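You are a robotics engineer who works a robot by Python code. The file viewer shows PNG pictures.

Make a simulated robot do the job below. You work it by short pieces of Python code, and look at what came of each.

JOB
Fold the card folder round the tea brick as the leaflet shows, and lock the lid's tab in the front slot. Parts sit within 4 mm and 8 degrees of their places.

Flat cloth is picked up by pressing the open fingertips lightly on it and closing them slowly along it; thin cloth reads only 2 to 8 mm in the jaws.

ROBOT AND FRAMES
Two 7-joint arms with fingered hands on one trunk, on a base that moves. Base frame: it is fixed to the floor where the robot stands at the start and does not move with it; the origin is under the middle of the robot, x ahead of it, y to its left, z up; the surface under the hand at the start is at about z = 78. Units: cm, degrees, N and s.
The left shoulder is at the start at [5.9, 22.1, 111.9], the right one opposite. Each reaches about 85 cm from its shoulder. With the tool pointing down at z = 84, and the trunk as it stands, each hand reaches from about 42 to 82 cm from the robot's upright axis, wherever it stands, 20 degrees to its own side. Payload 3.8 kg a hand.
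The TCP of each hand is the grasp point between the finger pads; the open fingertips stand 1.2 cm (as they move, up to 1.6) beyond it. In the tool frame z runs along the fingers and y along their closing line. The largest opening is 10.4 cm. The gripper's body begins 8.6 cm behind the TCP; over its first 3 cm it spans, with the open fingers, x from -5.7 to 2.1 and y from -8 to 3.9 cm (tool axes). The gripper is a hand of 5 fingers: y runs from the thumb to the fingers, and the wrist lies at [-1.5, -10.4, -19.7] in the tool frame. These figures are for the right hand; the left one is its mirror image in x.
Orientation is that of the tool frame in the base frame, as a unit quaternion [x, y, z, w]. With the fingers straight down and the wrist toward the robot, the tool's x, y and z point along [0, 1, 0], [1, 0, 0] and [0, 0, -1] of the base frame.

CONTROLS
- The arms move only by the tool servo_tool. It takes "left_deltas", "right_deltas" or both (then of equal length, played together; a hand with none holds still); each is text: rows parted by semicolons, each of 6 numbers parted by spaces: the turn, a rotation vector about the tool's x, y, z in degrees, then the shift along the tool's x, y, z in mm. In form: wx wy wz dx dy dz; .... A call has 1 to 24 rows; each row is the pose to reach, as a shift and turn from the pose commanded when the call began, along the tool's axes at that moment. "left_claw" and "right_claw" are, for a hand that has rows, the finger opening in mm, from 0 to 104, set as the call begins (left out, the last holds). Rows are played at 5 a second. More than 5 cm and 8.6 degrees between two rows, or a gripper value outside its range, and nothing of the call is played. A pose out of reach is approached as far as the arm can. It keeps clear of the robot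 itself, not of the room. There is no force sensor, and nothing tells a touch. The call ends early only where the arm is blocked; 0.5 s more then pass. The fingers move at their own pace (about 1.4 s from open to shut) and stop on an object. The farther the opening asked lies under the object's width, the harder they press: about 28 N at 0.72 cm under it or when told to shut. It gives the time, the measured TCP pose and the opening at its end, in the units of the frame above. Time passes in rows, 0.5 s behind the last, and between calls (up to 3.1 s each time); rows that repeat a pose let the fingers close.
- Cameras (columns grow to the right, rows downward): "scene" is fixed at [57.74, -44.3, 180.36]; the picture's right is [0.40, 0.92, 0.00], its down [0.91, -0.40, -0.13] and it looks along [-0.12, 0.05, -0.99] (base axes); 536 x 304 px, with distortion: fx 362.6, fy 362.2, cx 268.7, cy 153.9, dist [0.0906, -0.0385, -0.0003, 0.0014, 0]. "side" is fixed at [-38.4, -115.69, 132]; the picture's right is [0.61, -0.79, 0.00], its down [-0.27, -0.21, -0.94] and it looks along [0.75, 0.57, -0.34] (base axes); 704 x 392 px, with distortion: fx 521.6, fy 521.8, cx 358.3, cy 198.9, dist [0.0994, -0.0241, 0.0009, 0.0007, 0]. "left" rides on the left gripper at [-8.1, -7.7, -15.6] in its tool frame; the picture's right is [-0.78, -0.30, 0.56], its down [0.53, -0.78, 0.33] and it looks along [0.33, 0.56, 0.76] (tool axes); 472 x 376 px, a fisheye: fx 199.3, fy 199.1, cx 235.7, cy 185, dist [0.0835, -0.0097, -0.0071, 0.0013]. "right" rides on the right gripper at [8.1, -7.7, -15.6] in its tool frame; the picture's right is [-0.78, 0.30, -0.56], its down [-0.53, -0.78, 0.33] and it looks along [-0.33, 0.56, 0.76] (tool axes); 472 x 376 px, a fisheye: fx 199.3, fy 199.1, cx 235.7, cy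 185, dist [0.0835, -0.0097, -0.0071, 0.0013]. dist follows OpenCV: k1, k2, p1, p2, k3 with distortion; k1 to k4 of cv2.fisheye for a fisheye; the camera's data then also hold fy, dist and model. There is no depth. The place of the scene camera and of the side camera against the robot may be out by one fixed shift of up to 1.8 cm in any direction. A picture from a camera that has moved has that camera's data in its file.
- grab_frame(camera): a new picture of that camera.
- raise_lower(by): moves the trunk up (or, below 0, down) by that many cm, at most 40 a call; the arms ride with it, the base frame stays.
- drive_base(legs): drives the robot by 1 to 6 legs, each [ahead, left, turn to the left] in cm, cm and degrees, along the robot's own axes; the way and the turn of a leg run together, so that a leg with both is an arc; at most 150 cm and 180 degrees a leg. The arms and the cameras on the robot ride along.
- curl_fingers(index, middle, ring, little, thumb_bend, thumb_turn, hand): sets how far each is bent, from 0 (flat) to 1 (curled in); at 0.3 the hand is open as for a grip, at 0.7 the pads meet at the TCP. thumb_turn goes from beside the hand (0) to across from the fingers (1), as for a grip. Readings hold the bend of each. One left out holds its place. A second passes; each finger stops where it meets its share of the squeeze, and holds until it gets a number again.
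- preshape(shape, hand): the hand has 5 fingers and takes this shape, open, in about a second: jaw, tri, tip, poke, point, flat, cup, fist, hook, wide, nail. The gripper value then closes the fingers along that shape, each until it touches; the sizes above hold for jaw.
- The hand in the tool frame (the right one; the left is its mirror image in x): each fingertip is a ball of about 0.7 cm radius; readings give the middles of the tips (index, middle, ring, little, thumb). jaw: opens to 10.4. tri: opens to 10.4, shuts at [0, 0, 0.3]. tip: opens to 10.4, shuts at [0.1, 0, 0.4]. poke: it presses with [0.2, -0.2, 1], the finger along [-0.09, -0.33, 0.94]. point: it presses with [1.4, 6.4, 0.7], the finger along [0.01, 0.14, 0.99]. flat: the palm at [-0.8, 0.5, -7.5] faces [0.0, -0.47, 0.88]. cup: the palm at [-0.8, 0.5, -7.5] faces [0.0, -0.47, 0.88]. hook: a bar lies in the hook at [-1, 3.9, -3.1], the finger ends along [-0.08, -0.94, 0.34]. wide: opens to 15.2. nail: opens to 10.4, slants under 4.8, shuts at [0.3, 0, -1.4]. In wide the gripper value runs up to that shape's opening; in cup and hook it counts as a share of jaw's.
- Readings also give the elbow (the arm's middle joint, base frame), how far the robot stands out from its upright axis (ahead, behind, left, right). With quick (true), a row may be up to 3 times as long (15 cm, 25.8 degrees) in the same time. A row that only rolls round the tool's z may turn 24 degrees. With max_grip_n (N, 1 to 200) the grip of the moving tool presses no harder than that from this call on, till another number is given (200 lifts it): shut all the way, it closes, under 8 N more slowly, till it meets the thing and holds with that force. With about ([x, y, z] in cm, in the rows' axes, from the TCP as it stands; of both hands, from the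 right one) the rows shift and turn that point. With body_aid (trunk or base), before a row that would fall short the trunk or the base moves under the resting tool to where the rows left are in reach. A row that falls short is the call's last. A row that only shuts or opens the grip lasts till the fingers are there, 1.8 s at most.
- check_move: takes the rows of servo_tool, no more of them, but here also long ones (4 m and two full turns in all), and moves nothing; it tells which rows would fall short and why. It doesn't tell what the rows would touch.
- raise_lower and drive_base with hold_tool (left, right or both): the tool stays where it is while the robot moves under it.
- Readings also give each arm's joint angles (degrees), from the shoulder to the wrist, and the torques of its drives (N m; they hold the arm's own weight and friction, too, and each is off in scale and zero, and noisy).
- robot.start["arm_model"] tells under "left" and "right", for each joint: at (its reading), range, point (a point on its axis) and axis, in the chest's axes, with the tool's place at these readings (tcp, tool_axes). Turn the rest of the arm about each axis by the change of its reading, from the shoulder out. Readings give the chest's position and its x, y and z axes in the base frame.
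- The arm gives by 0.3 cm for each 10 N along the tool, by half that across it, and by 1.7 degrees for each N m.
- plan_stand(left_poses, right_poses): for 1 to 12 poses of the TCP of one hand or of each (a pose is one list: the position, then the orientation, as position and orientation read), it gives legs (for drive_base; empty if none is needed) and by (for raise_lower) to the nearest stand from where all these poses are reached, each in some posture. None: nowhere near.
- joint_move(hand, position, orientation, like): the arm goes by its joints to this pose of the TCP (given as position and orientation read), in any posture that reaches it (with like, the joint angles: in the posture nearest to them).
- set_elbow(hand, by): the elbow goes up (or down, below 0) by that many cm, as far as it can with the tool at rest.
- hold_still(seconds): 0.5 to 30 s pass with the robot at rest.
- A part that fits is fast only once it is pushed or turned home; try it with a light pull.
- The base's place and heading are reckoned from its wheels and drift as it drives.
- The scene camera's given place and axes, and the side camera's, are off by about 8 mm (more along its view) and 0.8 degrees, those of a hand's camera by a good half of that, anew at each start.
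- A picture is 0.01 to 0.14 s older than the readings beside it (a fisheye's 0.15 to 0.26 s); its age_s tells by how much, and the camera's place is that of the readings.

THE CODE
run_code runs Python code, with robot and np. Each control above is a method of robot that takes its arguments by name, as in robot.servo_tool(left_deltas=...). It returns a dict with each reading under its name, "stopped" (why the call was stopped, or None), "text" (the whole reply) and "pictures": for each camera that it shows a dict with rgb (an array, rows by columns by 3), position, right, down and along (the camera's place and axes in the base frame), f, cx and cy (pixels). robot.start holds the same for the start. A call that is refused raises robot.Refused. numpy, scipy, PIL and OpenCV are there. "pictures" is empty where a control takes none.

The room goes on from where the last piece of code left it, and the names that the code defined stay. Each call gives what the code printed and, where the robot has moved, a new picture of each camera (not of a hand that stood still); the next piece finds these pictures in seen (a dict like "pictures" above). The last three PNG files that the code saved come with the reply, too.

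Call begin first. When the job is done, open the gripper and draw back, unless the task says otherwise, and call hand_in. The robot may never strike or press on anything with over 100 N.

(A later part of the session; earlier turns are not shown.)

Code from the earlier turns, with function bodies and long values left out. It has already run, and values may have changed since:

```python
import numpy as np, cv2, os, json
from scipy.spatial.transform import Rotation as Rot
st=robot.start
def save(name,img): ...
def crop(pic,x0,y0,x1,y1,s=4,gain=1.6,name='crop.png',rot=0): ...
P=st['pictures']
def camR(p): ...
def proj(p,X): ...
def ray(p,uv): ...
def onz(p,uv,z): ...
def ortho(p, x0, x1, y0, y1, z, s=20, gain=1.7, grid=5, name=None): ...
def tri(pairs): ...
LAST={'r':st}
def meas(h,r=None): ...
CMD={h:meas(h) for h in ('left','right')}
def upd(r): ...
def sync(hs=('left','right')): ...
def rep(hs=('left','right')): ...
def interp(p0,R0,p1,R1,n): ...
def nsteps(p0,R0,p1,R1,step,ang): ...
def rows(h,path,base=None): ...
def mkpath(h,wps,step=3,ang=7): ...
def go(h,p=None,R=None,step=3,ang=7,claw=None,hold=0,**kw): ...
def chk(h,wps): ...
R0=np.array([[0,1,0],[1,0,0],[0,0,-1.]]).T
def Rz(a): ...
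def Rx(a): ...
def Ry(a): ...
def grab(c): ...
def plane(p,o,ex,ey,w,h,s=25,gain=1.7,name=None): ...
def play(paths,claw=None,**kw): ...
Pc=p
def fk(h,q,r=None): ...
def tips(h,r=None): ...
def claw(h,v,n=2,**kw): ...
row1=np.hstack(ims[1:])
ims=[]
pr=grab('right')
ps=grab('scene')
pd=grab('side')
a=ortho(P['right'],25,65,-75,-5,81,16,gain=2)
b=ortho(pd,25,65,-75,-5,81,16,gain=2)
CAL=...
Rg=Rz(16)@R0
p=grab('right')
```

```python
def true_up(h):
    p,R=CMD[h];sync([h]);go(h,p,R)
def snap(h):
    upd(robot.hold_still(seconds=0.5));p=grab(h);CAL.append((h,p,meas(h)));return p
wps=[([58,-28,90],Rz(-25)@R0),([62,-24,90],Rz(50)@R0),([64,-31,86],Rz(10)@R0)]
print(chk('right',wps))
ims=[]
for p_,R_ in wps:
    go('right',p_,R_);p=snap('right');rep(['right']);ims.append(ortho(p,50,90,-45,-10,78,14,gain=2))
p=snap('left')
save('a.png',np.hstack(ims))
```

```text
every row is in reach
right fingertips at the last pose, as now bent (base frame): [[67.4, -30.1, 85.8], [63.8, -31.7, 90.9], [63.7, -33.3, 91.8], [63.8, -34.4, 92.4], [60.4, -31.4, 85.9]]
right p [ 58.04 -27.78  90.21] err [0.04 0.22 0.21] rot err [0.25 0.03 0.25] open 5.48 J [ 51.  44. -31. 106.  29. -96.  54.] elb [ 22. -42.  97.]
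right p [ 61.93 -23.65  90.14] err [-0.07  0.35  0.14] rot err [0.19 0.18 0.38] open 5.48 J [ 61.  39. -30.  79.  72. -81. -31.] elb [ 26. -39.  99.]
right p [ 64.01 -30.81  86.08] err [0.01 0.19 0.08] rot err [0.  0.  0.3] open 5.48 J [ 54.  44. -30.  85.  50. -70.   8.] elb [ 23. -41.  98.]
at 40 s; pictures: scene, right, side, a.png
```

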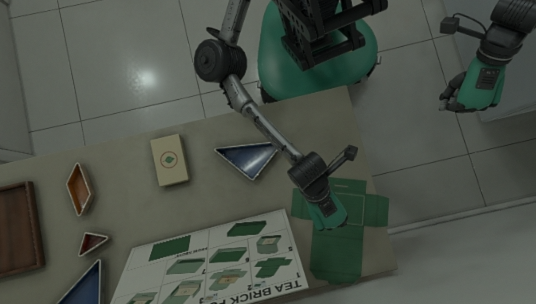

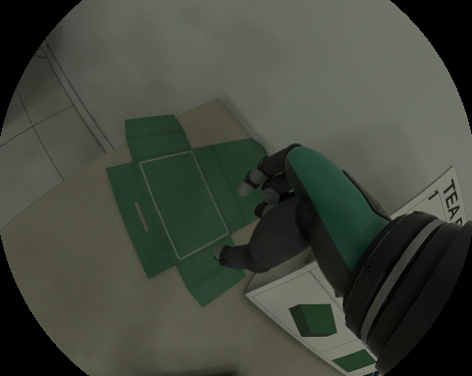

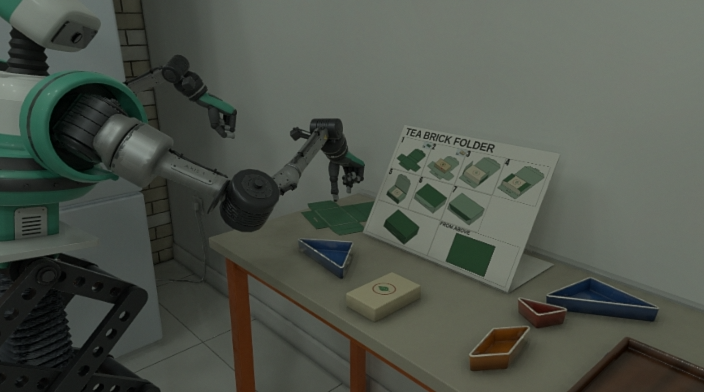

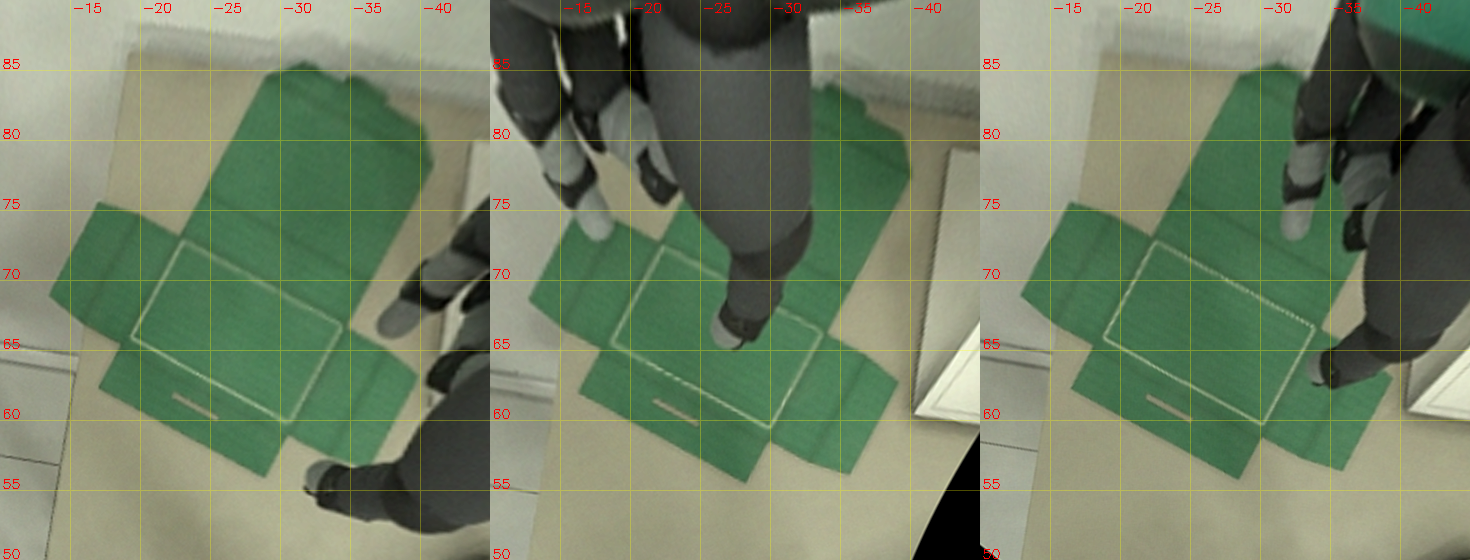

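```python
from scipy.optimize import least_squares
from scipy.ndimage import map_coordinates, gaussian_filter
px=np.array([(396,542),(738,735),(617,940),(278,748),(205,855),(562,1057),(252,765),(175,718),(104,650),(213,459),(303,490),(388,533),(577,202),(662,166),(742,208),(768,195),(838,240),(835,265),(913,308),(937,390),(750,738),(838,790),(902,843),(790,1044),(705,1016),(620,968),(365,874),(463,930),(445,440),(800,640)])
W_=np.stack([90-px[:,1]/30,-10-px[:,0]/30],1);c=W_[:4].mean(0);th=np.radians(-29.4)
Lc=(W_-c)@np.array([[np.cos(th),-np.sin(th)],[np.sin(th),np.cos(th)]])
print(c,Lc.round(2).tolist())
```

```text
[ 65.29 -26.91] [[3.97, 6.49], [3.96, -6.6], [-3.98, -6.44], [-3.95, 6.55], [-8.25, 6.92], [-8.27, -6.76], [-4.87, 7.02], [-4.76, 10.03], [-3.95, 13.2], [3.38, 13.16], [3.95, 10.04], [4.1, 6.87], [16.8, 6.8], [19.24, 4.92], [19.33, 1.91], [20.13, 1.37], [19.97, -1.4], [19.19, -1.72], [19.22, -4.69], [17.23, -6.73], [4.07, -7.0], [4.0, -10.4], [3.5, -13.13], [-4.17, -13.17], [-4.74, -10.24], [-4.74, -6.98], [-6.18, 1.96], [-6.21, -1.8], [7.73, 6.74], [7.73, -6.84]]
at 40 s; pictures: none, as the robot has not moved
```

```python
CORR={k:np.zeros(6) for k in ('left','right','scene','side')}
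def fix(p,name,c=None):
    # correction in the camera's own axes: rotation (deg), shift (cm)
    c=CORR[name] if c is None else c
    Rc=camR(p); U,_,Vt=np.linalg.svd(Rc); Rc=U@Vt
    q=dict(p); Rn=Rot.from_rotvec(np.radians(c[:3])).as_matrix()@Rc
    q['right'],q['down'],q['along']=Rn; q['position']=np.array(p['position'])+Rc.T@c[3:]
    return q
dn=['hu','hv','W','uf','ub','ufe','vs','vo','fu0','fu1','ul','ufl','vfl','uback','us','vsl']
d0=np.array([3.96,6.52,6.87,-4.77,4.05,-8.26,10.2,13.17,-4.06,3.44,17.0,19.23,4.8,7.7,-6.2,1.9])
def segs(d):
    hu,hv,W,uf,ub,ufe,vs,vo,fu0,fu1,ul,ufl,vfl,uback,us,vsl=d
    S=[]
    for s in (1,-1):
        S+=[('w',(hu*s,hv),(hu*s,-hv)),('w',(hu,hv*s),(-hu,hv*s))]
        pts=[(ufe,0),(ufe,W),(uf,W),(uf,vs),(fu0,vo),(fu1,vo),(ub,vs),(ub,W),(ul,W),(ufl,vfl),(ufl,2.0)]
        for a,b in zip(pts[:-1],pts[1:]):
            a=(a[0],a[1]*s);b=(b[0],b[1]*s)
            S.append(('e',a,b) if s==1 else ('e',b,a))
        S.append(('d',(uf,vs*s),(ub,vs*s)))
    S+=[('d',(uback,W),(uback,-W)),('d',(ul,W),(ul,-W)),('d',(uf,W),(uf,-W)),('s',(us,vsl),(us,-vsl))]
    return S
def l2w(L,pose,z):
    th=np.radians(pose[2]);L=np.atleast_2d(L)
    return np.stack([pose[0]+L[:,0]*np.cos(th)-L[:,1]*np.sin(th),pose[1]+L[:,0]*np.sin(th)+L[:,1]*np.cos(th),np.full(len(L),z)],1)
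def w2l(X,pose):
    th=np.radians(pose[2]);X=np.atleast_2d(X);d=X[:,:2]-pose[:2]
    return np.stack([d[:,0]*np.cos(th)+d[:,1]*np.sin(th),-d[:,0]*np.sin(th)+d[:,1]*np.cos(th)],1)
def detect(p,d,pose,z,rng=4):
    im=p['rgb'].astype(float);lum=im.mean(2);gr=im[...,1]-im[...,0]
    obs=[];ts=np.arange(-rng,rng+.01,.1)
    for k,(ty,a,b) in enumerate(segs(d)):
        a=np.array(a);b=np.array(b);Ln=np.linalg.norm(b-a);n=max(2,int(Ln/0.5))
        for t in np.linspace(.45/Ln,1-.45/Ln,n):
            uv=proj(p,l2w([a+(b-a)*t,a+(b-a)*(t+.01)],pose,z));tg=uv[1]-uv[0];tg/=np.linalg.norm(tg);nr=np.array([-tg[1],tg[0]])
            if not(8<uv[0,0]<im.shape[1]-8 and 8<uv[0,1]<im.shape[0]-8): continue
            def prof(I):
                return np.mean([map_coordinates(I,((uv[0]+tg*o)[::-1,None]+nr[::-1,None]*ts),order=3,prefilter=False) for o in (-1,0,1)],0)
            G=prof(gr);Lm=prof(lum);Rr=prof(im[...,0])
            if ty=='e':
                g0,g1=G[:5].mean(),G[-5:].mean()
                if max(g0,g1)<14 or min(g0,g1)>7: continue
                out=Rr[-5:].mean() if g0>g1 else Rr[:5].mean();ins=Rr[:5].mean() if g0>g1 else Rr[-5:].mean()
                if out<ins+22: continue
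                dr=np.gradient(Rr)*(1 if g0>g1 else -1);i=np.argmax(dr)
            else:
                if ty in 'wd' and G.min()<8: continue
                if ty=='s' and min(G[0],G[-1])<12: continue
                sg=Lm if ty in 'ws' else -Lm;i=np.argmax(sg)
                if sg[i]-max(sg[0],sg[-1])<(4 if ty!='d' else 1.5): continue
            if i<4 or i>len(ts)-5: continue
            obs.append((k,t,*(uv[0]+nr*ts[i]),*nr,0.5 if ty=='d' else 1))
    return np.array(obs)
def resid(p,obs,d,pose,z):
    S=segs(d);A=np.array([s[1] for s in S]);B=np.array([s[2] for s in S]);k=obs[:,0].astype(int)
    uv=proj(p,l2w(A[k]+(B[k]-A[k])*obs[:,1:2],pose,z))
    return ((uv-obs[:,2:4])*obs[:,4:6]).sum(1)*obs[:,6]
def fitpose(p,d,pose,z,it=(6,4,3)):
    pose=np.array(pose,float)
    for rng in it:
        o=detect(p,d,pose,z,rng)
        f=least_squares(lambda x:resid(p,o,d,x,z),pose,loss='soft_l1',f_scale=.4);pose=f.x
    return pose,o,np.median(np.abs(f.fun))
VI=[(h,p) for h,p,_ in CAL]+[('scene',P['scene']),('side',P['side'])]
guess={'left':[65.3,-26.9,-29.3],'right':[66.3,-26.2,-29.3],'scene':[67.1,-27,-29.3],'side':[66.5,-26.5,-29.3]}
OB=[]
for h,p in VI:
    ps_,o,e=fitpose(p,d0,guess[h],78.0);OB.append(o);print(h,ps_,len(o),round(e,2))
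```

```text
left [ 65.19 -27.12 -28.46] 363 0.2
left [ 65.25 -26.85 -29.45] 365 0.2
right [ 66.51 -26.38 -28.54] 349 0.15
right [ 66.47 -26.26 -28.31] 328 0.19
right [ 66.37 -26.44 -28.52] 315 0.21
right [ 66.3  -26.89 -28.39] 344 0.3
right [ 65.94 -26.14 -28.43] 288 0.33
right [ 66.24 -26.35 -28.48] 299 0.2
left [ 65.43 -26.96 -28.3 ] 331 0.2
scene [ 67.13 -27.09 -29.33] 366 0.21
side [ 66.15 -27.55 -28.92] 224 0.16
at 40 s; pictures: none, as the robot has not moved
```

```python
def probe(h,dvec,n,R=None,show=True):
    out=[]
    for i in range(n):
        p,Rc=CMD[h];ok=go(h,p+np.array(dvec),Rc,hold=1);r=LAST['r']
        pm,Rm=meas(h);T=tips(h)
        out.append((CMD[h][0].copy(),pm,T,np.array(r[h+'_joint torques'])))
        if show: print('cmd',CMD[h][0],'err',pm-CMD[h][0],'idx',T[0],'thb',T[4],'tq',np.array(r[h+'_joint torques']))
        if not ok: break
    return out
go('right',[66,-26.6,81.5],Rz(16)@R0,step=2);true_up('right')
o=probe('right',[0,0,-.3],4)
o=probe('right',[0,0,-.2],6)
```

```text
cmd [ 66.  -26.6  81.2] err [ 0.1  -0.1  -0.15] idx [ 69.48 -25.72  80.65] thb [ 62.64 -27.57  80.75] tq [12.65  5.81  7.18  3.82  0.03  0.92 -0.21]
cmd [ 66.  -26.6  80.9] err [-0.12 -0.04 -0.18] idx [ 69.26 -25.66  80.32] thb [ 62.41 -27.5   80.42] tq [12.82  5.54  6.89  3.8  -0.04  0.95 -0.21]
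cmd [ 66.  -26.6  80.6] err [-0.04 -0.14 -0.12] idx [ 69.34 -25.76  80.08] thb [ 62.49 -27.6   80.18] tq [12.7   5.47  6.86  4.13 -0.08  0.94 -0.17]
cmd [ 66.  -26.6  80.3] err [-0.06 -0.05 -0.09] idx [ 69.32 -25.67  79.81] thb [ 62.47 -27.51  79.91] tq [13.23  4.97  6.78  4.04 -0.06  0.8  -0.16]
cmd [ 66.  -26.6  80.1] err [-0.13 -0.03 -0.06] idx [ 69.25 -25.65  79.64] thb [ 62.41 -27.5   79.74] tq [12.81  6.53  6.9   4.3  -0.09  0.94 -0.15]
cmd [ 66.  -26.6  79.9] err [-0.1  -0.11 -0.1 ] idx [ 69.28 -25.73  79.4 ] thb [ 62.43 -27.57  79.5 ] tq [13.38  5.28  6.85  3.88 -0.12  0.91 -0.21]
cmd [ 66.  -26.6  79.7] err [ 0.05 -0.07 -0.11] idx [ 69.43 -25.69  79.19] thb [ 62.59 -27.54  79.29] tq [12.64  5.35  6.66  4.   -0.07  0.96 -0.18]
cmd [ 66.  -26.6  79.5] err [-0.01 -0.18 -0.11] idx [ 69.37 -25.8   78.99] thb [ 62.53 -27.65  79.09] tq [12.68  5.17  6.7   3.92 -0.05  0.94 -0.2 ]
cmd [ 66.  -26.6  79.3] err [ 0.05 -0.12  0.06] idx [ 69.43 -25.75  78.96] thb [ 62.59 -27.58  79.06] tq [11.    5.68  5.43  3.9   0.05  0.35 -0.16]
cmd [ 66.  -26.6  79.1] err [ 0.1 -0.1  0.3] idx [ 69.42 -25.78  79.06] thb [ 62.64 -27.57  79.08] tq [ 9.4   5.52  4.57  2.95 -0.03  0.12 -0.19]
at 48 s; pictures: scene, right, side
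```

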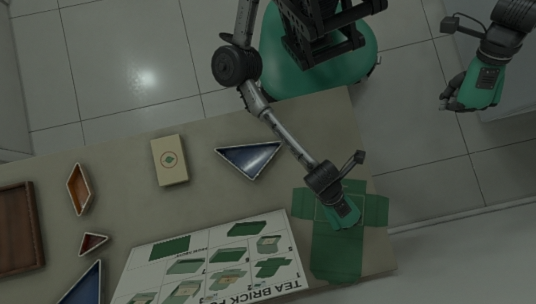

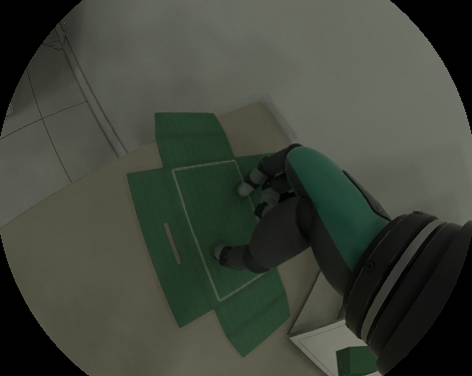

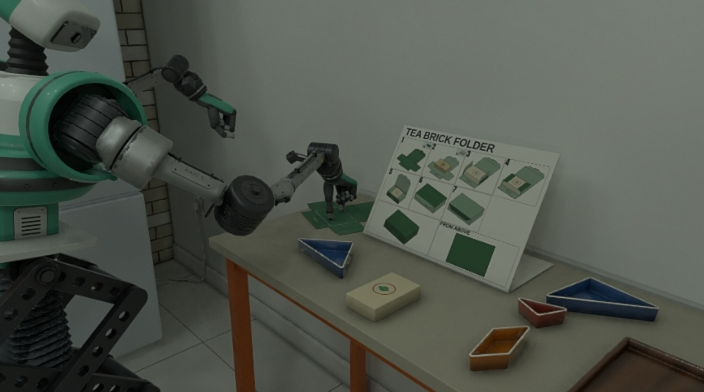

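```python
p=seen['right'];VI.append(('right',p));ps_,o,e=fitpose(p,d0,guess['right'],78.2);OB.append(o);print(ps_,len(o),e)
names=['left','right','scene','side'];nv=len(VI)
def unpack(x):
    return x[:16],x[16:19],x[19],{n:x[20+6*i:26+6*i] for i,n in enumerate(names)},x[44:].reshape(nv,6)
def F(x):
    d,pose,z,C,E=unpack(x);r=[]
    for (h,p),o,e in zip(VI,OB,E):
        r.append(resid(fix(p,h,C[h]+e),o,d,pose,z)/.6)
        r.append(e/np.array([.12]*3+[.06]*3) if h in('left','right') else e/1e-3)
    for n in names: r.append(C[n]/(np.array([.4]*3+[.35]*3) if n in('left','right') else np.array([.7]*3+[1.2]*3)))
    r.append([(z-78.28)/.1,(d[0]-d0[0])/1]);return np.concatenate(r)
x0=np.concatenate([d0,[66,-26.6,-28.6,78.25],np.zeros(24+6*nv)])
f=least_squares(F,x0,loss='soft_l1',f_scale=2)
D,FP,ZC,C,E=unpack(f.x)
print(dict(zip(dn,D.round(2))),FP,ZC);print(C);print(E)
for n in names: CORR[n]=C[n].copy()
pf=fix(seen['right'],'right');im=cv2.resize(np.clip(pf['rgb']*2.,0,255).astype(np.uint8),None,fx=4,fy=4,interpolation=cv2.INTER_CUBIC)
def drawtips(im,pf,T,s=4,off=(0,0),col=(255,0,0)):
    for t in T:
        uv=proj(pf,t)[0];rr=.7/np.linalg.norm(t-pf['position'])*pf['f']
        cv2.circle(im,tuple((((uv-off)+.5)*s*16).astype(int)),int(rr*s*16),col,1,cv2.LINE_AA,4)
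drawtips(im,pf,tips('right'))
for ty,a,b in segs(D):
    uv=proj(pf,l2w(np.linspace(a,b,10),FP,ZC));cv2.polylines(im,[((uv+.5)*4).astype(np.int32)],False,(255,255,0),1)
save('a.png',im[400:1450,450:1350])
```

```text
[ 66.15 -26.43 -28.72] 193 0.45432685593414623
{'hu': np.float64(3.91), 'hv': np.float64(6.44), 'W': np.float64(6.82), 'uf': np.float64(-4.73), 'ub': np.float64(4.07), 'ufe': np.float64(-8.2), 'vs': np.float64(10.07), 'vo': np.float64(13.08), 'fu0': np.float64(-4.07), 'fu1': np.float64(3.49), 'ul': np.float64(17.01), 'ufl': np.float64(19.2), 'vfl': np.float64(4.81), 'uback': np.float64(7.68), 'us': np.float64(-6.06), 'vsl': np.float64(1.69)} [ 65.61 -26.8  -28.56] 78.27686296250029
{'left': array([ 0.08,  0.3 ,  0.06,  0.07, -0.37,  0.47]), 'right': array([ 0.55,  0.03,  0.14,  0.13,  0.25, -0.46]), 'scene': array([-0.43,  0.46,  0.73,  0.59, -0.28,  1.29]), 'side': array([-0.01,  0.03,  0.48, -0.76, -0.36, -1.28])}
[[-0.09  0.03 -0.1   0.04 -0.04  0.12]
 [ 0.26  0.05  0.63 -0.06  0.03 -0.15]
 [-0.07 -0.04  0.02  0.01 -0.01 -0.  ]
 [ 0.02 -0.02 -0.06  0.01  0.01 -0.  ]
 [ 0.03  0.15 -0.01 -0.02 -0.02 -0.05]
 [-0.01 -0.03 -0.04  0.02 -0.04 -0.08]
 [-0.03 -0.02 -0.05 -0.02 -0.04 -0.02]
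 [ 0.08 -0.05  0.03  0.03  0.03  0.08]
 [-0.09 -0.05 -0.15  0.02 -0.    0.02]
 [-0.    0.    0.    0.   -0.    0.  ]
 [-0.    0.    0.   -0.   -0.   -0.  ]
 [ 0.02  0.04  0.12 -0.03  0.09  0.07]]
at 48 s; pictures: a.png
```

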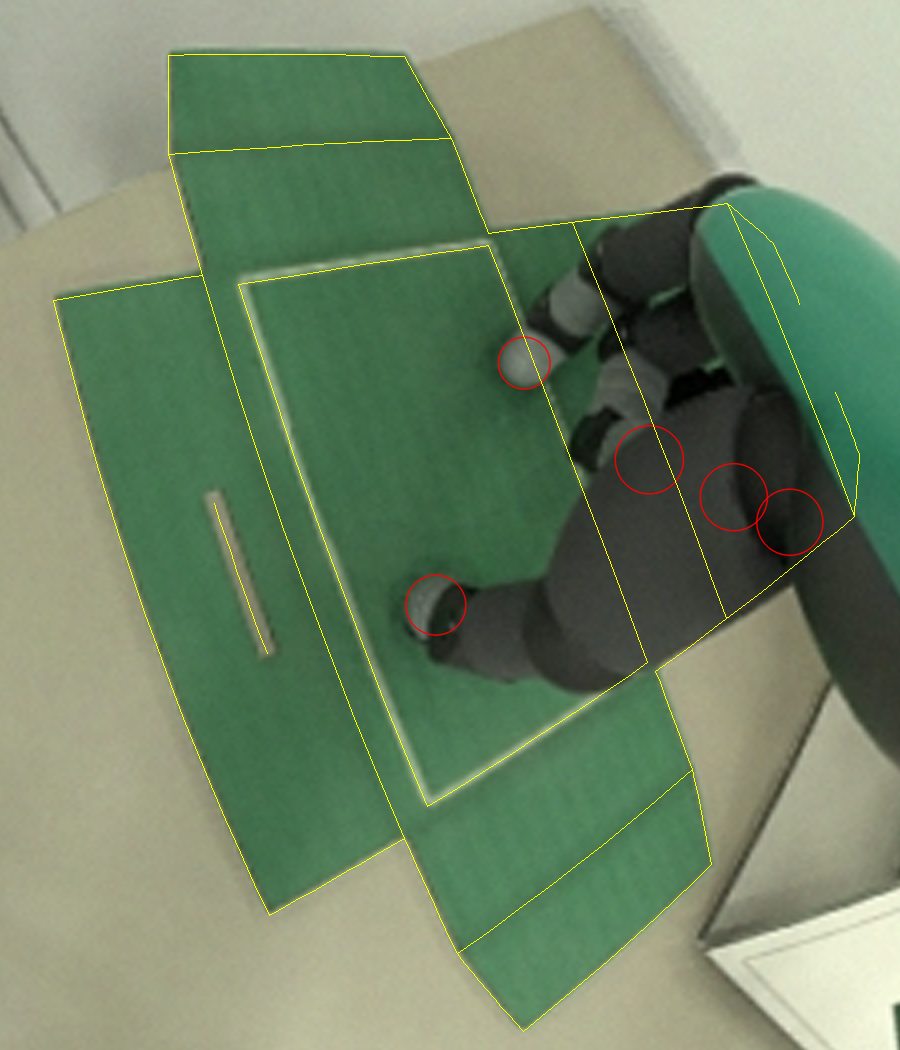

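```python
def tq(h): return np.array(LAST['r'][h+'_joint torques'])
go('right',[58.4,-20.3,79.1],Rz(16)@R0,step=.8);rep(['right']);print(tq('right'))
def look(c,wait=True):
    if wait: upd(robot.hold_still(seconds=0.5))
    return fix(grab(c),c)
p=look('right');ps_,o,e=fitpose(p,D,[58,-20.5,-28.6],ZC);print(ps_,len(o),e)
```

```text
right p [ 58.61 -20.37  79.34] err [ 0.21 -0.07  0.24] rot err [-0.09 -0.5  -0.47] open 5.36 J [ 42.  41. -34.  99.  40. -67.  18.] elb [ 20. -40.  94.]
[ 7.88  4.4   4.33  3.07  0.26 -0.24 -0.15]
[ 58.29 -21.21 -25.59] 53 0.18372058734329855
at 52 s; pictures: scene, right, side
```

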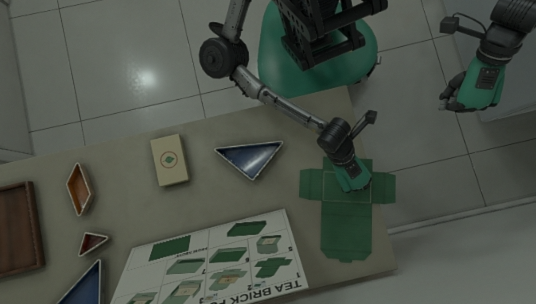

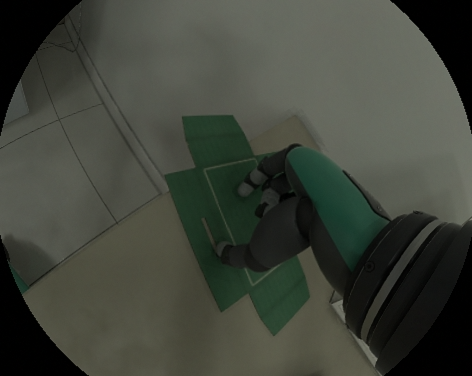

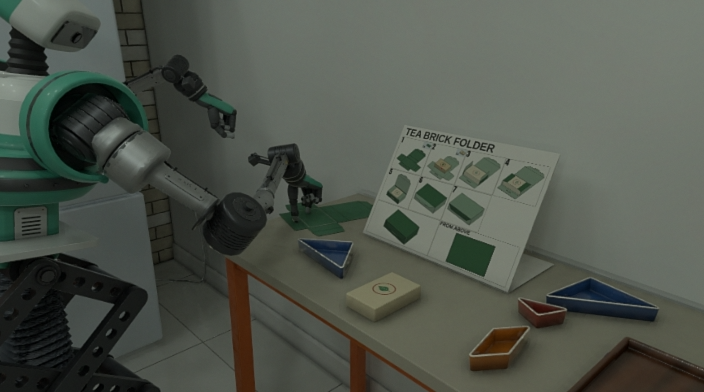

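```python
def fitmulti(p,d,pose,z,span=(2,2,6)):
    best=None
    for dx in (-span[0],0,span[0]):
        for dy in (-span[1],0,span[1]):
            for dt in (-span[2],0,span[2]):
                try: ps_,o,e=fitpose(p,d,np.array(pose)+[dx,dy,dt],z,it=(7,))
                except Exception as ex_: continue
                if best is None or len(o)>len(best[1]): best=(ps_,o,e)
    return fitpose(p,d,best[0],z,it=(7,5,3))
ps=fix(seen['scene'],'scene');ps_,o,e=fitpose(ps,D,[59.3,-21.5,-24],ZC,it=(7,6,4,3));print(ps_,len(o),e)
p=fix(seen['right'],'right');ps_,o,e=fitpose(p,D,ps_,ZC,it=(7,6,4,3));print(ps_,len(o),e)
ortho(ps,30,90,-50,0,ZC,16,gain=2,name='a.png')
crop(seen['side'],270,180,400,245,10,2,'b.png');
```

```text
[ 61.25 -22.55 -25.87] 299 0.09794397223262288
[ 61.27 -22.64 -25.9 ] 196 0.1868940182872106
at 52 s; pictures: a.png, b.png
```

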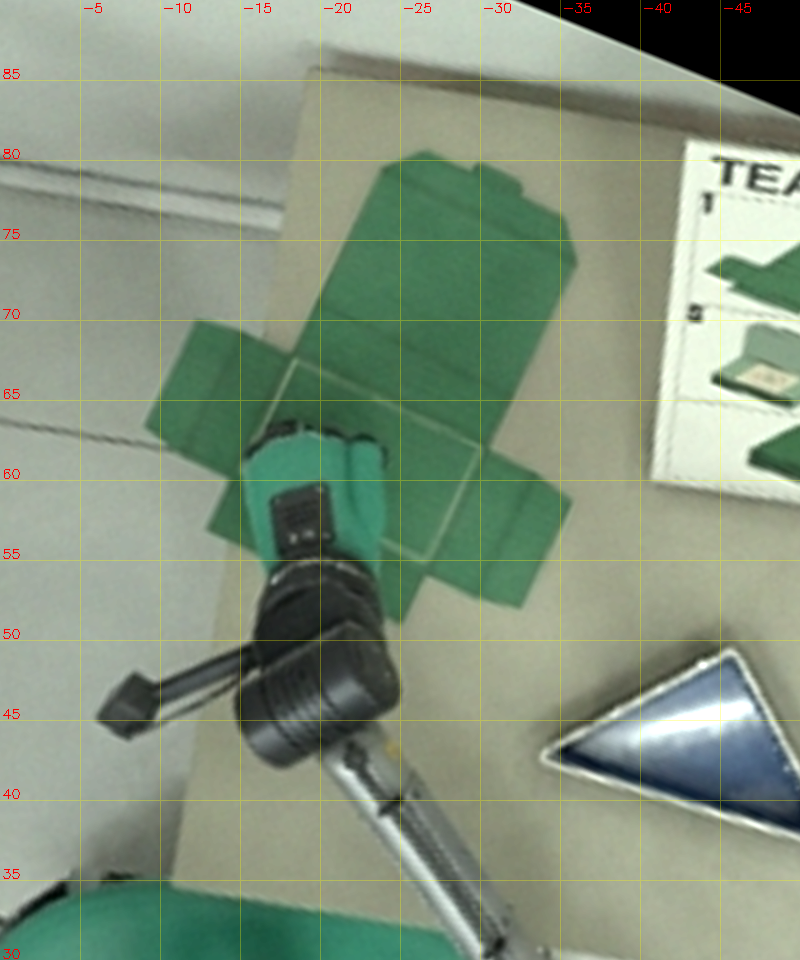

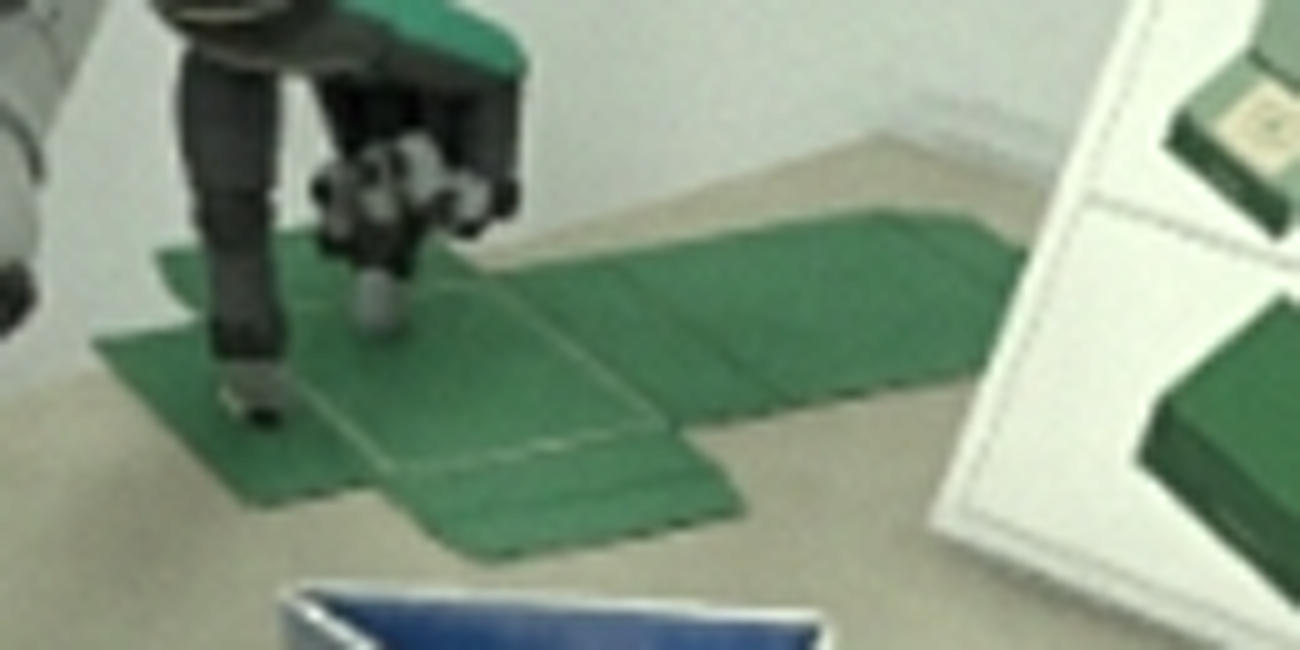

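```python
FP=ps_.copy()
def touch(h,dvec,nmax,thr=0.22,j=5,verbose=False):
    # step until the wrist torque changes
    base=[]
    for i in range(2):
        go(h,CMD[h][0]+np.array(dvec),hold=0);base.append(tq(h))
    b=np.mean(base,0)
    for i in range(nmax):
        if not go(h,CMD[h][0]+np.array(dvec),hold=0): return False
        d=tq(h)-b
        if verbose: print(CMD[h][0],meas(h)[0],d)
        if abs(d[j])>thr: print('touch cmd',CMD[h][0],'meas',meas(h)[0],'dtq',d);return True
    print('no touch',CMD[h][0],meas(h)[0]);return False
go('right',CMD['right'][0]+[0,0,1.5])
go('right',[61.8,-22.8,80.2],Rz(20)@R0);true_up('right')
touch('right',[0,0,-.1],14)
z=CMD['right'][0][2]
go('right',[55,-20.8,z],Rz(12)@R0,step=.5);rep(['right']);print(tq('right'))
ps=look('scene');ps_,o,e=fitmulti(ps,D,[55,-21,-33],ZC);print(ps_,len(o),e)
```

```text
touch cmd [ 61.8 -22.8  79.2] meas [ 61.62 -22.7   79.41] dtq [-1.78 -0.72 -1.01 -0.85 -0.19 -0.28 -0.12]
right p [ 55.   -20.71  79.32] err [0.   0.09 0.12] rot err [-0.32 -0.03  0.18] open 5.46 J [ 36.  46. -33. 108.  37. -69.  26.] elb [ 17. -42.  94.]
[ 9.32  6.82  7.07  3.4  -0.19  0.51 -0.26]
[ 58.36 -21.81 -23.22] 311 0.10102240472916967
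at 63 s; pictures: scene, right, side
```

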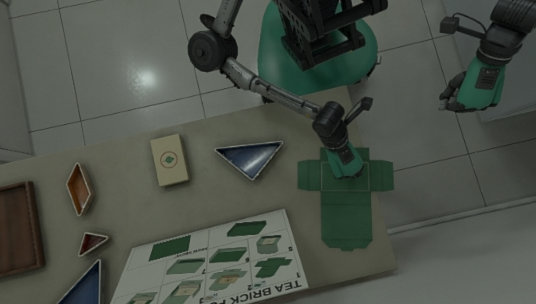

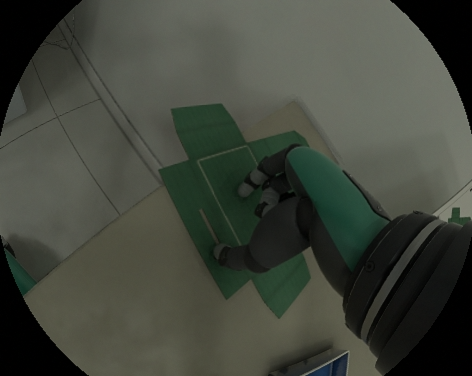

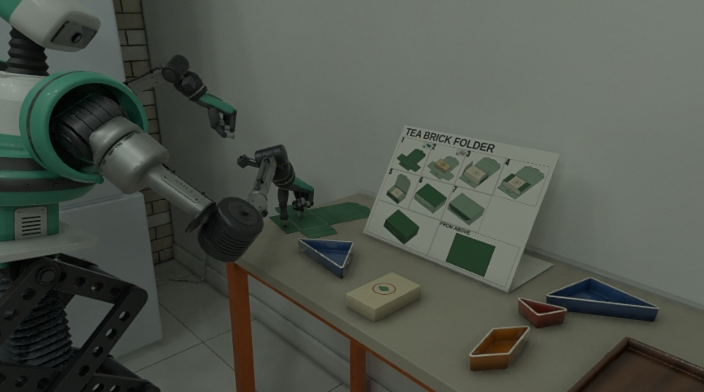

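```python
FP=ps_.copy()
go('right',CMD['right'][0]+[0,0,5])
upd(robot.preshape(shape='flat',hand='right'));print(LAST['r']['right_fingertips'],LAST['r']['right_bend'])
def curl(h,**k):
    r=upd(robot.curl_fingers(hand=h,**k));print(r[h+'_bend'],r[h+'_fingertips']);return r
for b in (0.0,0.1,0.2,0.3):
    curl('right',index=b,middle=b,ring=b,little=b)
```

```text
[[1.05, 9.39, -2.24], [-1.13, 10.29, -1.74], [-3.29, 9.43, -2.0], [-5.54, 6.65, -2.69], [4.49, 5.28, -4.54]] [0.02, 0.02, 0.04, 0.16, 0.71, 0.22]
[0.0, 0.0, 0.0, 0.0, 0.7, 0.0] [[1.16, 9.59, -2.36], [-1.08, 10.6, -1.87], [-3.16, 9.79, -2.35], [-5.51, 7.62, -3.57], [3.94, 5.64, -4.83]]
[0.09, 0.1, 0.1, 0.1, 0.34, 0.05] [[0.93, 8.61, -1.34], [-1.2, 9.16, -0.73], [-3.12, 8.74, -1.27], [-5.25, 7.01, -2.89], [4.11, 5.71, -4.81]]
[0.2, 0.2, 0.2, 0.2, 0.33, 0.12] [[0.76, 7.32, -0.46], [-1.06, 7.62, 0.08], [-2.89, 7.38, -0.45], [-5.02, 6.39, -2.37], [4.11, 5.71, -4.81]]
[0.3, 0.3, 0.3, 0.31, 0.33, 0.13] [[0.64, 5.93, 0.33], [-1.05, 5.98, 0.45], [-2.77, 5.98, -0.04], [-4.82, 5.58, -1.88], [4.05, 5.64, -4.79]]
at 69 s; pictures: scene, right, side
```

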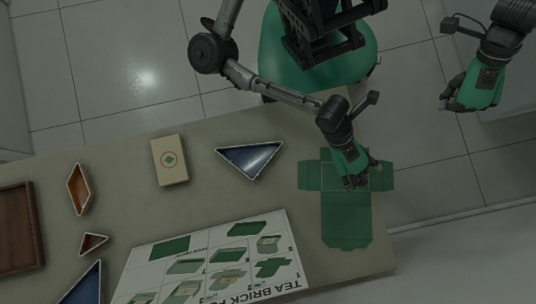

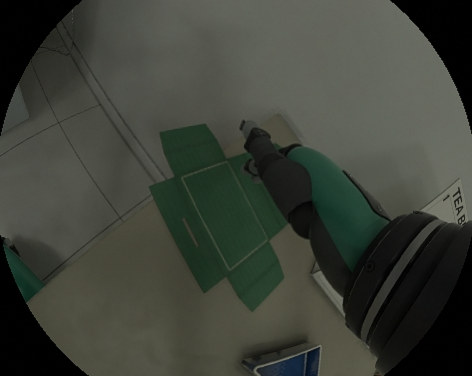

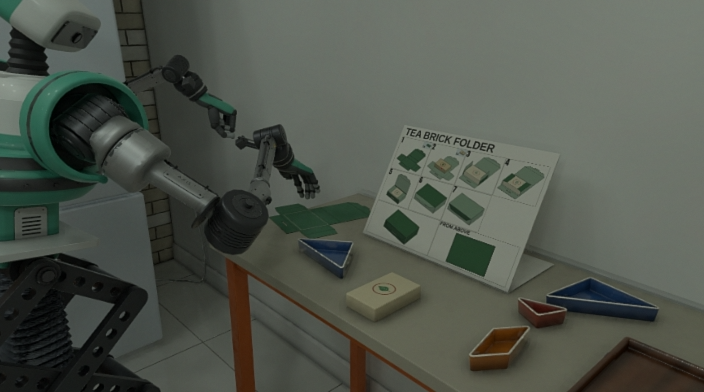

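```python
curl('right',index=.1,middle=0,ring=.1,little=0.1)
def tcp_for(pt,R,loc): return np.array(pt,float)-R@np.array(loc,float)
loc=np.array(LAST['r']['right_fingertips'])[[0,2]].mean(0);print(loc)
Ra=Rz(22)@R0
print(chk('right',[(tcp_for([60.5,-22.8,79],Ra,loc),Ra),(tcp_for([43,-20.5,79],R0,loc),R0)]))
go('right',tcp_for([60.5,-22.8,82],Ra,loc),Ra);go('right',tcp_for([60.5,-22.8,79.8],Ra,loc),Ra);true_up('right')
touch('right',[0,0,-.1],14,thr=.5)
print(tips('right'))
zt=(CMD['right'][0]+Ra@loc)[2];print(zt)
Rb=Rz(12)@R0
go('right',tcp_for([55,-22,zt],Rb,loc),Rb,step=.5);rep(['right']);print(tq('right'))
ps=look('scene');ps_,o,e=fitmulti(ps,D,[54,-21,-30],ZC);print(ps_,len(o),e)
```

```text
[0.18, 0.05, 0.09, 0.16, 0.34, 0.06] [[0.86, 7.49, -0.49], [-1.02, 9.89, -1.41], [-3.12, 8.72, -1.27], [-5.15, 6.47, -2.46], [4.05, 5.64, -4.79]]
[-1.13  8.11 -0.88]
right hand would fall short: row 2 (row 2: joint 4 at its end (1 is at the shoulder); short by 2.7 cm and 3.0 degrees; the last pose is in reach with the trunk moved by 5.0 cm; with body_aid the robot looks for a place from which the rows are in reach)
right fingertips at the last pose, as now bent (base frame): [[42.2, -18.4, 78.7], [44.7, -20.4, 79.6], [43.5, -22.4, 79.5], [41.3, -24.4, 80.7], [40.5, -15.3, 83.0]]
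no touch [ 52.56 -24.79  77.32] [ 52.73 -24.99  77.29]
[[ 60.47 -20.86  78.7 ]
 [ 62.98 -22.01  79.12]
 [ 61.93 -24.59  78.76]
 [ 61.2  -27.14  80.25]
 [ 56.46 -19.12  82.07]]
78.20000000000009
right p [ 46.89 -22.62  77.43] err [ 0.05 -0.04  0.11] rot err [-0.18  0.14 -0.23] open 3.9 J [ 17.  58. -25. 123.  35. -64.  33.] elb [ 11. -46.  96.]
[ 6.66  8.16  6.45  3.2  -0.23  0.57 -0.24]
[ 54.86 -21.22 -22.95] 279 0.10428699660836116
at 85 s; pictures: scene, right, side
```

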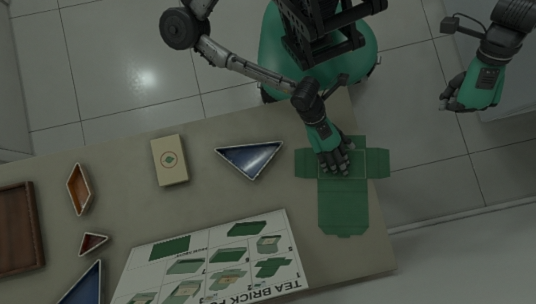

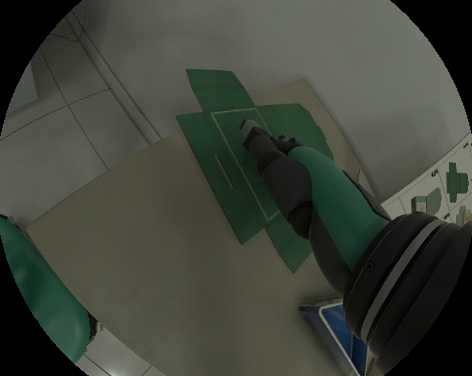

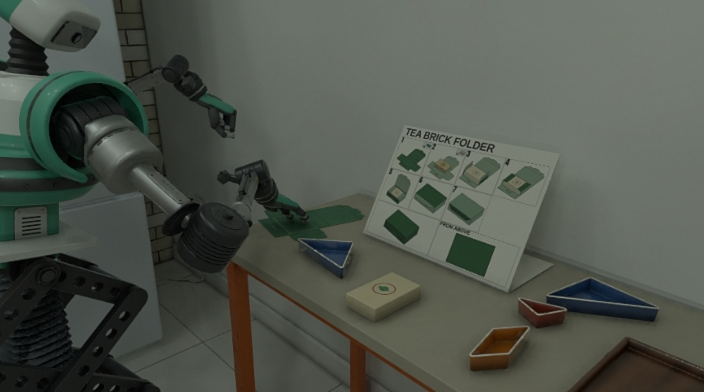

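```python
FP=ps_.copy()
go('right',CMD['right'][0]+[0,0,6])
r=upd(robot.drive_base(legs=[[-10,0,0]]));sync();print(r['robot x, y, heading'],r['stopped']);rep()
curl('right',index=.1,middle=0,ring=.1,little=0.05)
ps=look('scene');ps_,o,e=fitpose(ps,D,FP,ZC);print('scene',ps_,len(o),e)
p=look('right');ps_,o,e=fitpose(p,D,FP,ZC,it=(7,5,3));print('right',ps_,len(o),e)
ortho(ps,25,85,-50,0,ZC,16,gain=2,name='a.png');
```

```text
[-10.19, 0.1, 0.1] None
left p [41.95  1.69 97.85] err [0. 0. 0.] rot err [0. 0. 0.] open 0.0 J [ 84.  34. -62. 110.  59. -83.  38.] elb [ 21.  36. 106.]
right p [ 36.99 -22.83  83.19] err [0. 0. 0.] rot err [0. 0. 0.] open 3.97 J [ 23.  61. -23. 128.  43. -71.  34.] elb [  2. -47.  98.]
[0.1, 0.0, 0.1, 0.02, 0.34, 0.05] [[0.91, 8.47, -1.2], [-1.07, 10.62, -1.85], [-3.03, 8.59, -1.32], [-5.28, 7.36, -3.48], [4.05, 5.64, -4.79]]
scene [ 54.62 -21.22 -23.03] 368 0.10403087774954098
right [ 54.78 -21.21 -23.1 ] 210 0.1784932571874127
at 89 s; pictures: scene, right, left, side, a.png
```

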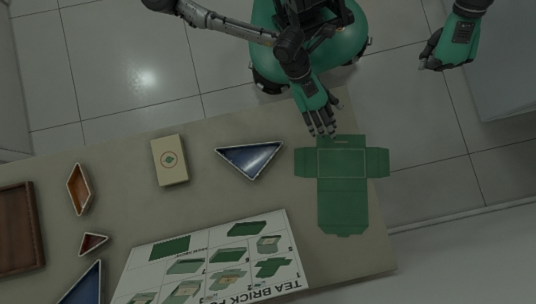

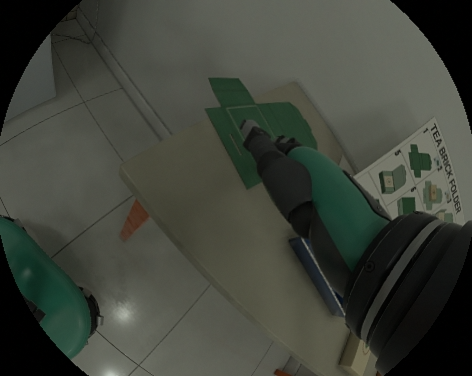

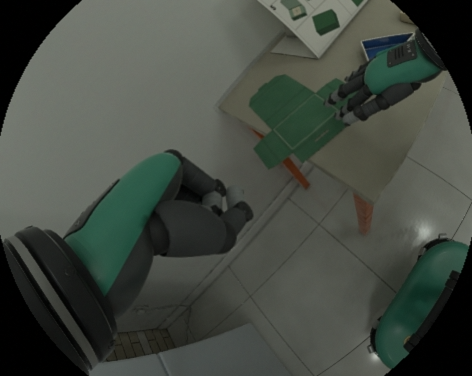

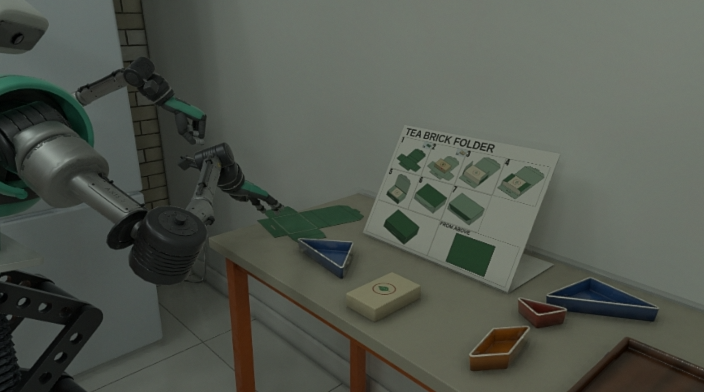

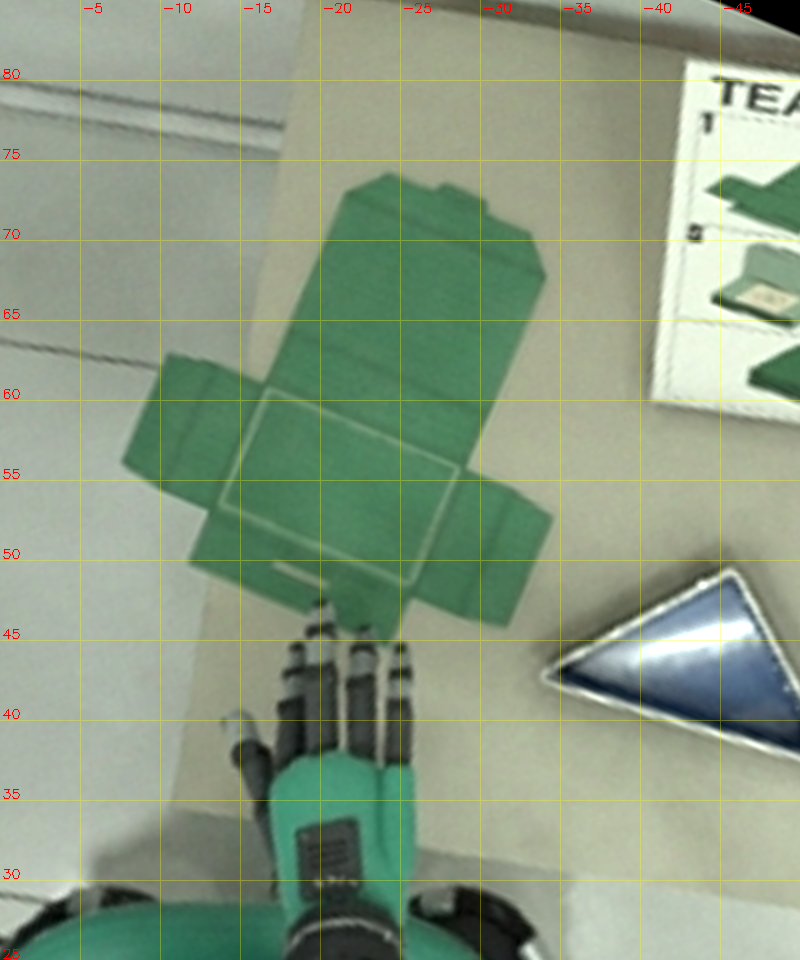

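```python
FP=ps_.copy()
loc=np.array(LAST['r']['right_fingertips'])[[0,2]].mean(0);print(loc)
Ra=Rz(0)@R0
s0=l2w([12.5,-1],FP,78.4)[0];dirn=np.array([-16.4,5.9,0])/17.43
print(chk('right',[(tcp_for(s0,Ra,loc),Ra),(tcp_for(s0+dirn*28,Ra,loc),Ra)]))
go('right',tcp_for(s0+[0,0,5],Ra,loc),Ra);go('right',tcp_for(s0+[0,0,1.2],Ra,loc),Ra);true_up('right')
o=probe('right',[0,0,-.2],6)
go('right',CMD['right'][0]+dirn*14,step=.8);rep(['right']);print(tq('right'),tips('right'))
ps=look('scene');ps_,o,e=fitmulti(ps,D,[46.5,-18.3,-23],ZC);print(ps_,len(o),e)
```

```text
[-1.06  8.53 -1.26]
every row is in reach
right fingertips at the last pose, as now bent (base frame): [[39.2, -15.6, 78.3], [41.4, -17.6, 79.0], [39.4, -19.6, 78.4], [38.2, -21.8, 80.5], [36.5, -12.5, 81.9]]
cmd [ 57.35 -25.97  78.14] err [ 0.06 -0.29  0.01] idx [ 65.92 -25.4   79.51] thb [ 63.07 -22.26  82.97] tq [13.03  4.45  6.2   4.67 -0.31  0.93 -0.18]
cmd [ 57.35 -25.97  77.94] err [ 0.19 -0.15  0.07] idx [ 65.93 -25.27  79.14] thb [ 63.2  -22.12  82.83] tq [13.09  4.05  6.07  4.3  -0.32  1.06 -0.19]
cmd [ 57.35 -25.97  77.74] err [ 0.01 -0.25  0.08] idx [ 65.75 -25.37  78.95] thb [ 63.02 -22.22  82.64] tq [13.07  4.18  6.11  4.48 -0.32  1.04 -0.18]
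cmd [ 57.35 -25.97  77.54] err [ 0.08 -0.32  0.03] idx [ 65.82 -25.44  78.72] thb [ 63.07 -22.29  82.4 ] tq [12.97  5.25  6.24  4.77 -0.34  0.89 -0.14]
cmd [ 57.35 -25.97  77.34] err [-0.   -0.25  0.03] idx [ 66.06 -25.19  78.86] thb [ 62.99 -22.22  82.2 ] tq [13.35  4.73  5.85  4.37 -0.21  0.71 -0.18]
cmd [ 57.35 -25.97  77.14] err [ 0.07 -0.3   0.22] idx [ 66.26 -25.25  79.1 ] thb [ 63.05 -22.27  82.21] tq [11.76  5.51  5.42  4.07 -0.31  0.67 -0.14]
right p [ 44.56 -21.27  77.36] err [ 0.38 -0.04  0.22] rot err [ 0.24 -0.57 -0.32] open 3.91 J [ 33.  43. -33. 109.  26. -72.  40.] elb [  7. -41.  92.]
[ 7.39  5.96  5.69  3.6  -0.26  0.09 -0.18] [[ 52.97 -20.37  78.6 ]
 [ 55.15 -22.41  79.31]
 [ 53.13 -24.31  78.75]
 [ 51.86 -26.61  80.89]
 [ 50.17 -17.27  82.22]]
[ 42.67 -15.83 -24.96] 267 0.109738764879164
at 102 s; pictures: scene, right, side
```

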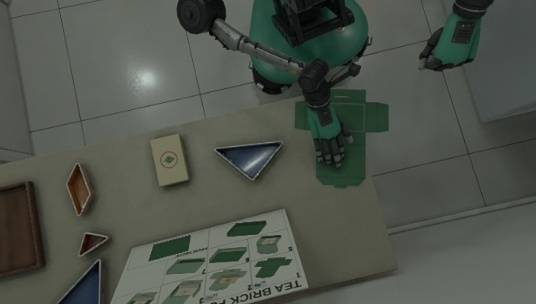

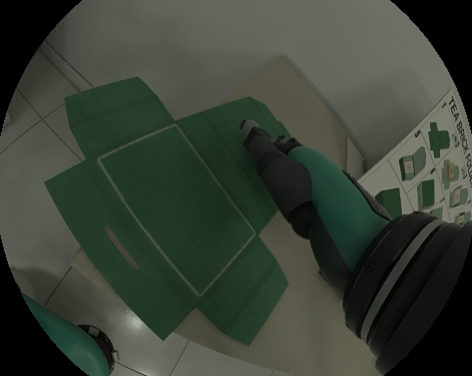

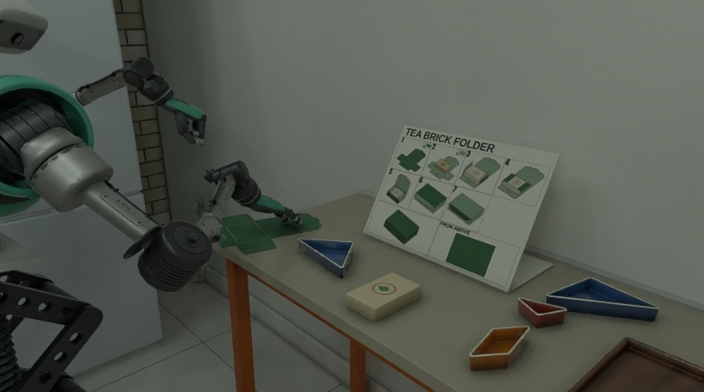

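```python
FP=ps_.copy()
def carry(h,pose_from,pose_to,step=.6,ang=1.5):
    p,R=CMD[h];Rr=Rz(pose_to[2]-pose_from[2]);c0=np.array([*pose_from[:2],0]);c1=np.array([*pose_to[:2],0])
    return go(h,Rr@(p-c0)+c1,Rr@R,step=step,ang=ang)
carry('right',FP,[38.6,-15.4,-16])
ps=look('scene');ps_,o,e=fitmulti(ps,D,[39,-15.4,-20],ZC);print(ps_,len(o),e)
p=look('right');print(fitpose(p,D,ps_,ZC,it=(7,5,3))[0])
ortho(ps,25,70,-45,0,ZC,20,gain=2,name='a.png');
```

```text
[ 39.36 -14.44 -23.18] 254 0.11242291776883004
[ 39.9  -14.29 -22.7 ]
at 104 s; pictures: scene, right, side, a.png
```

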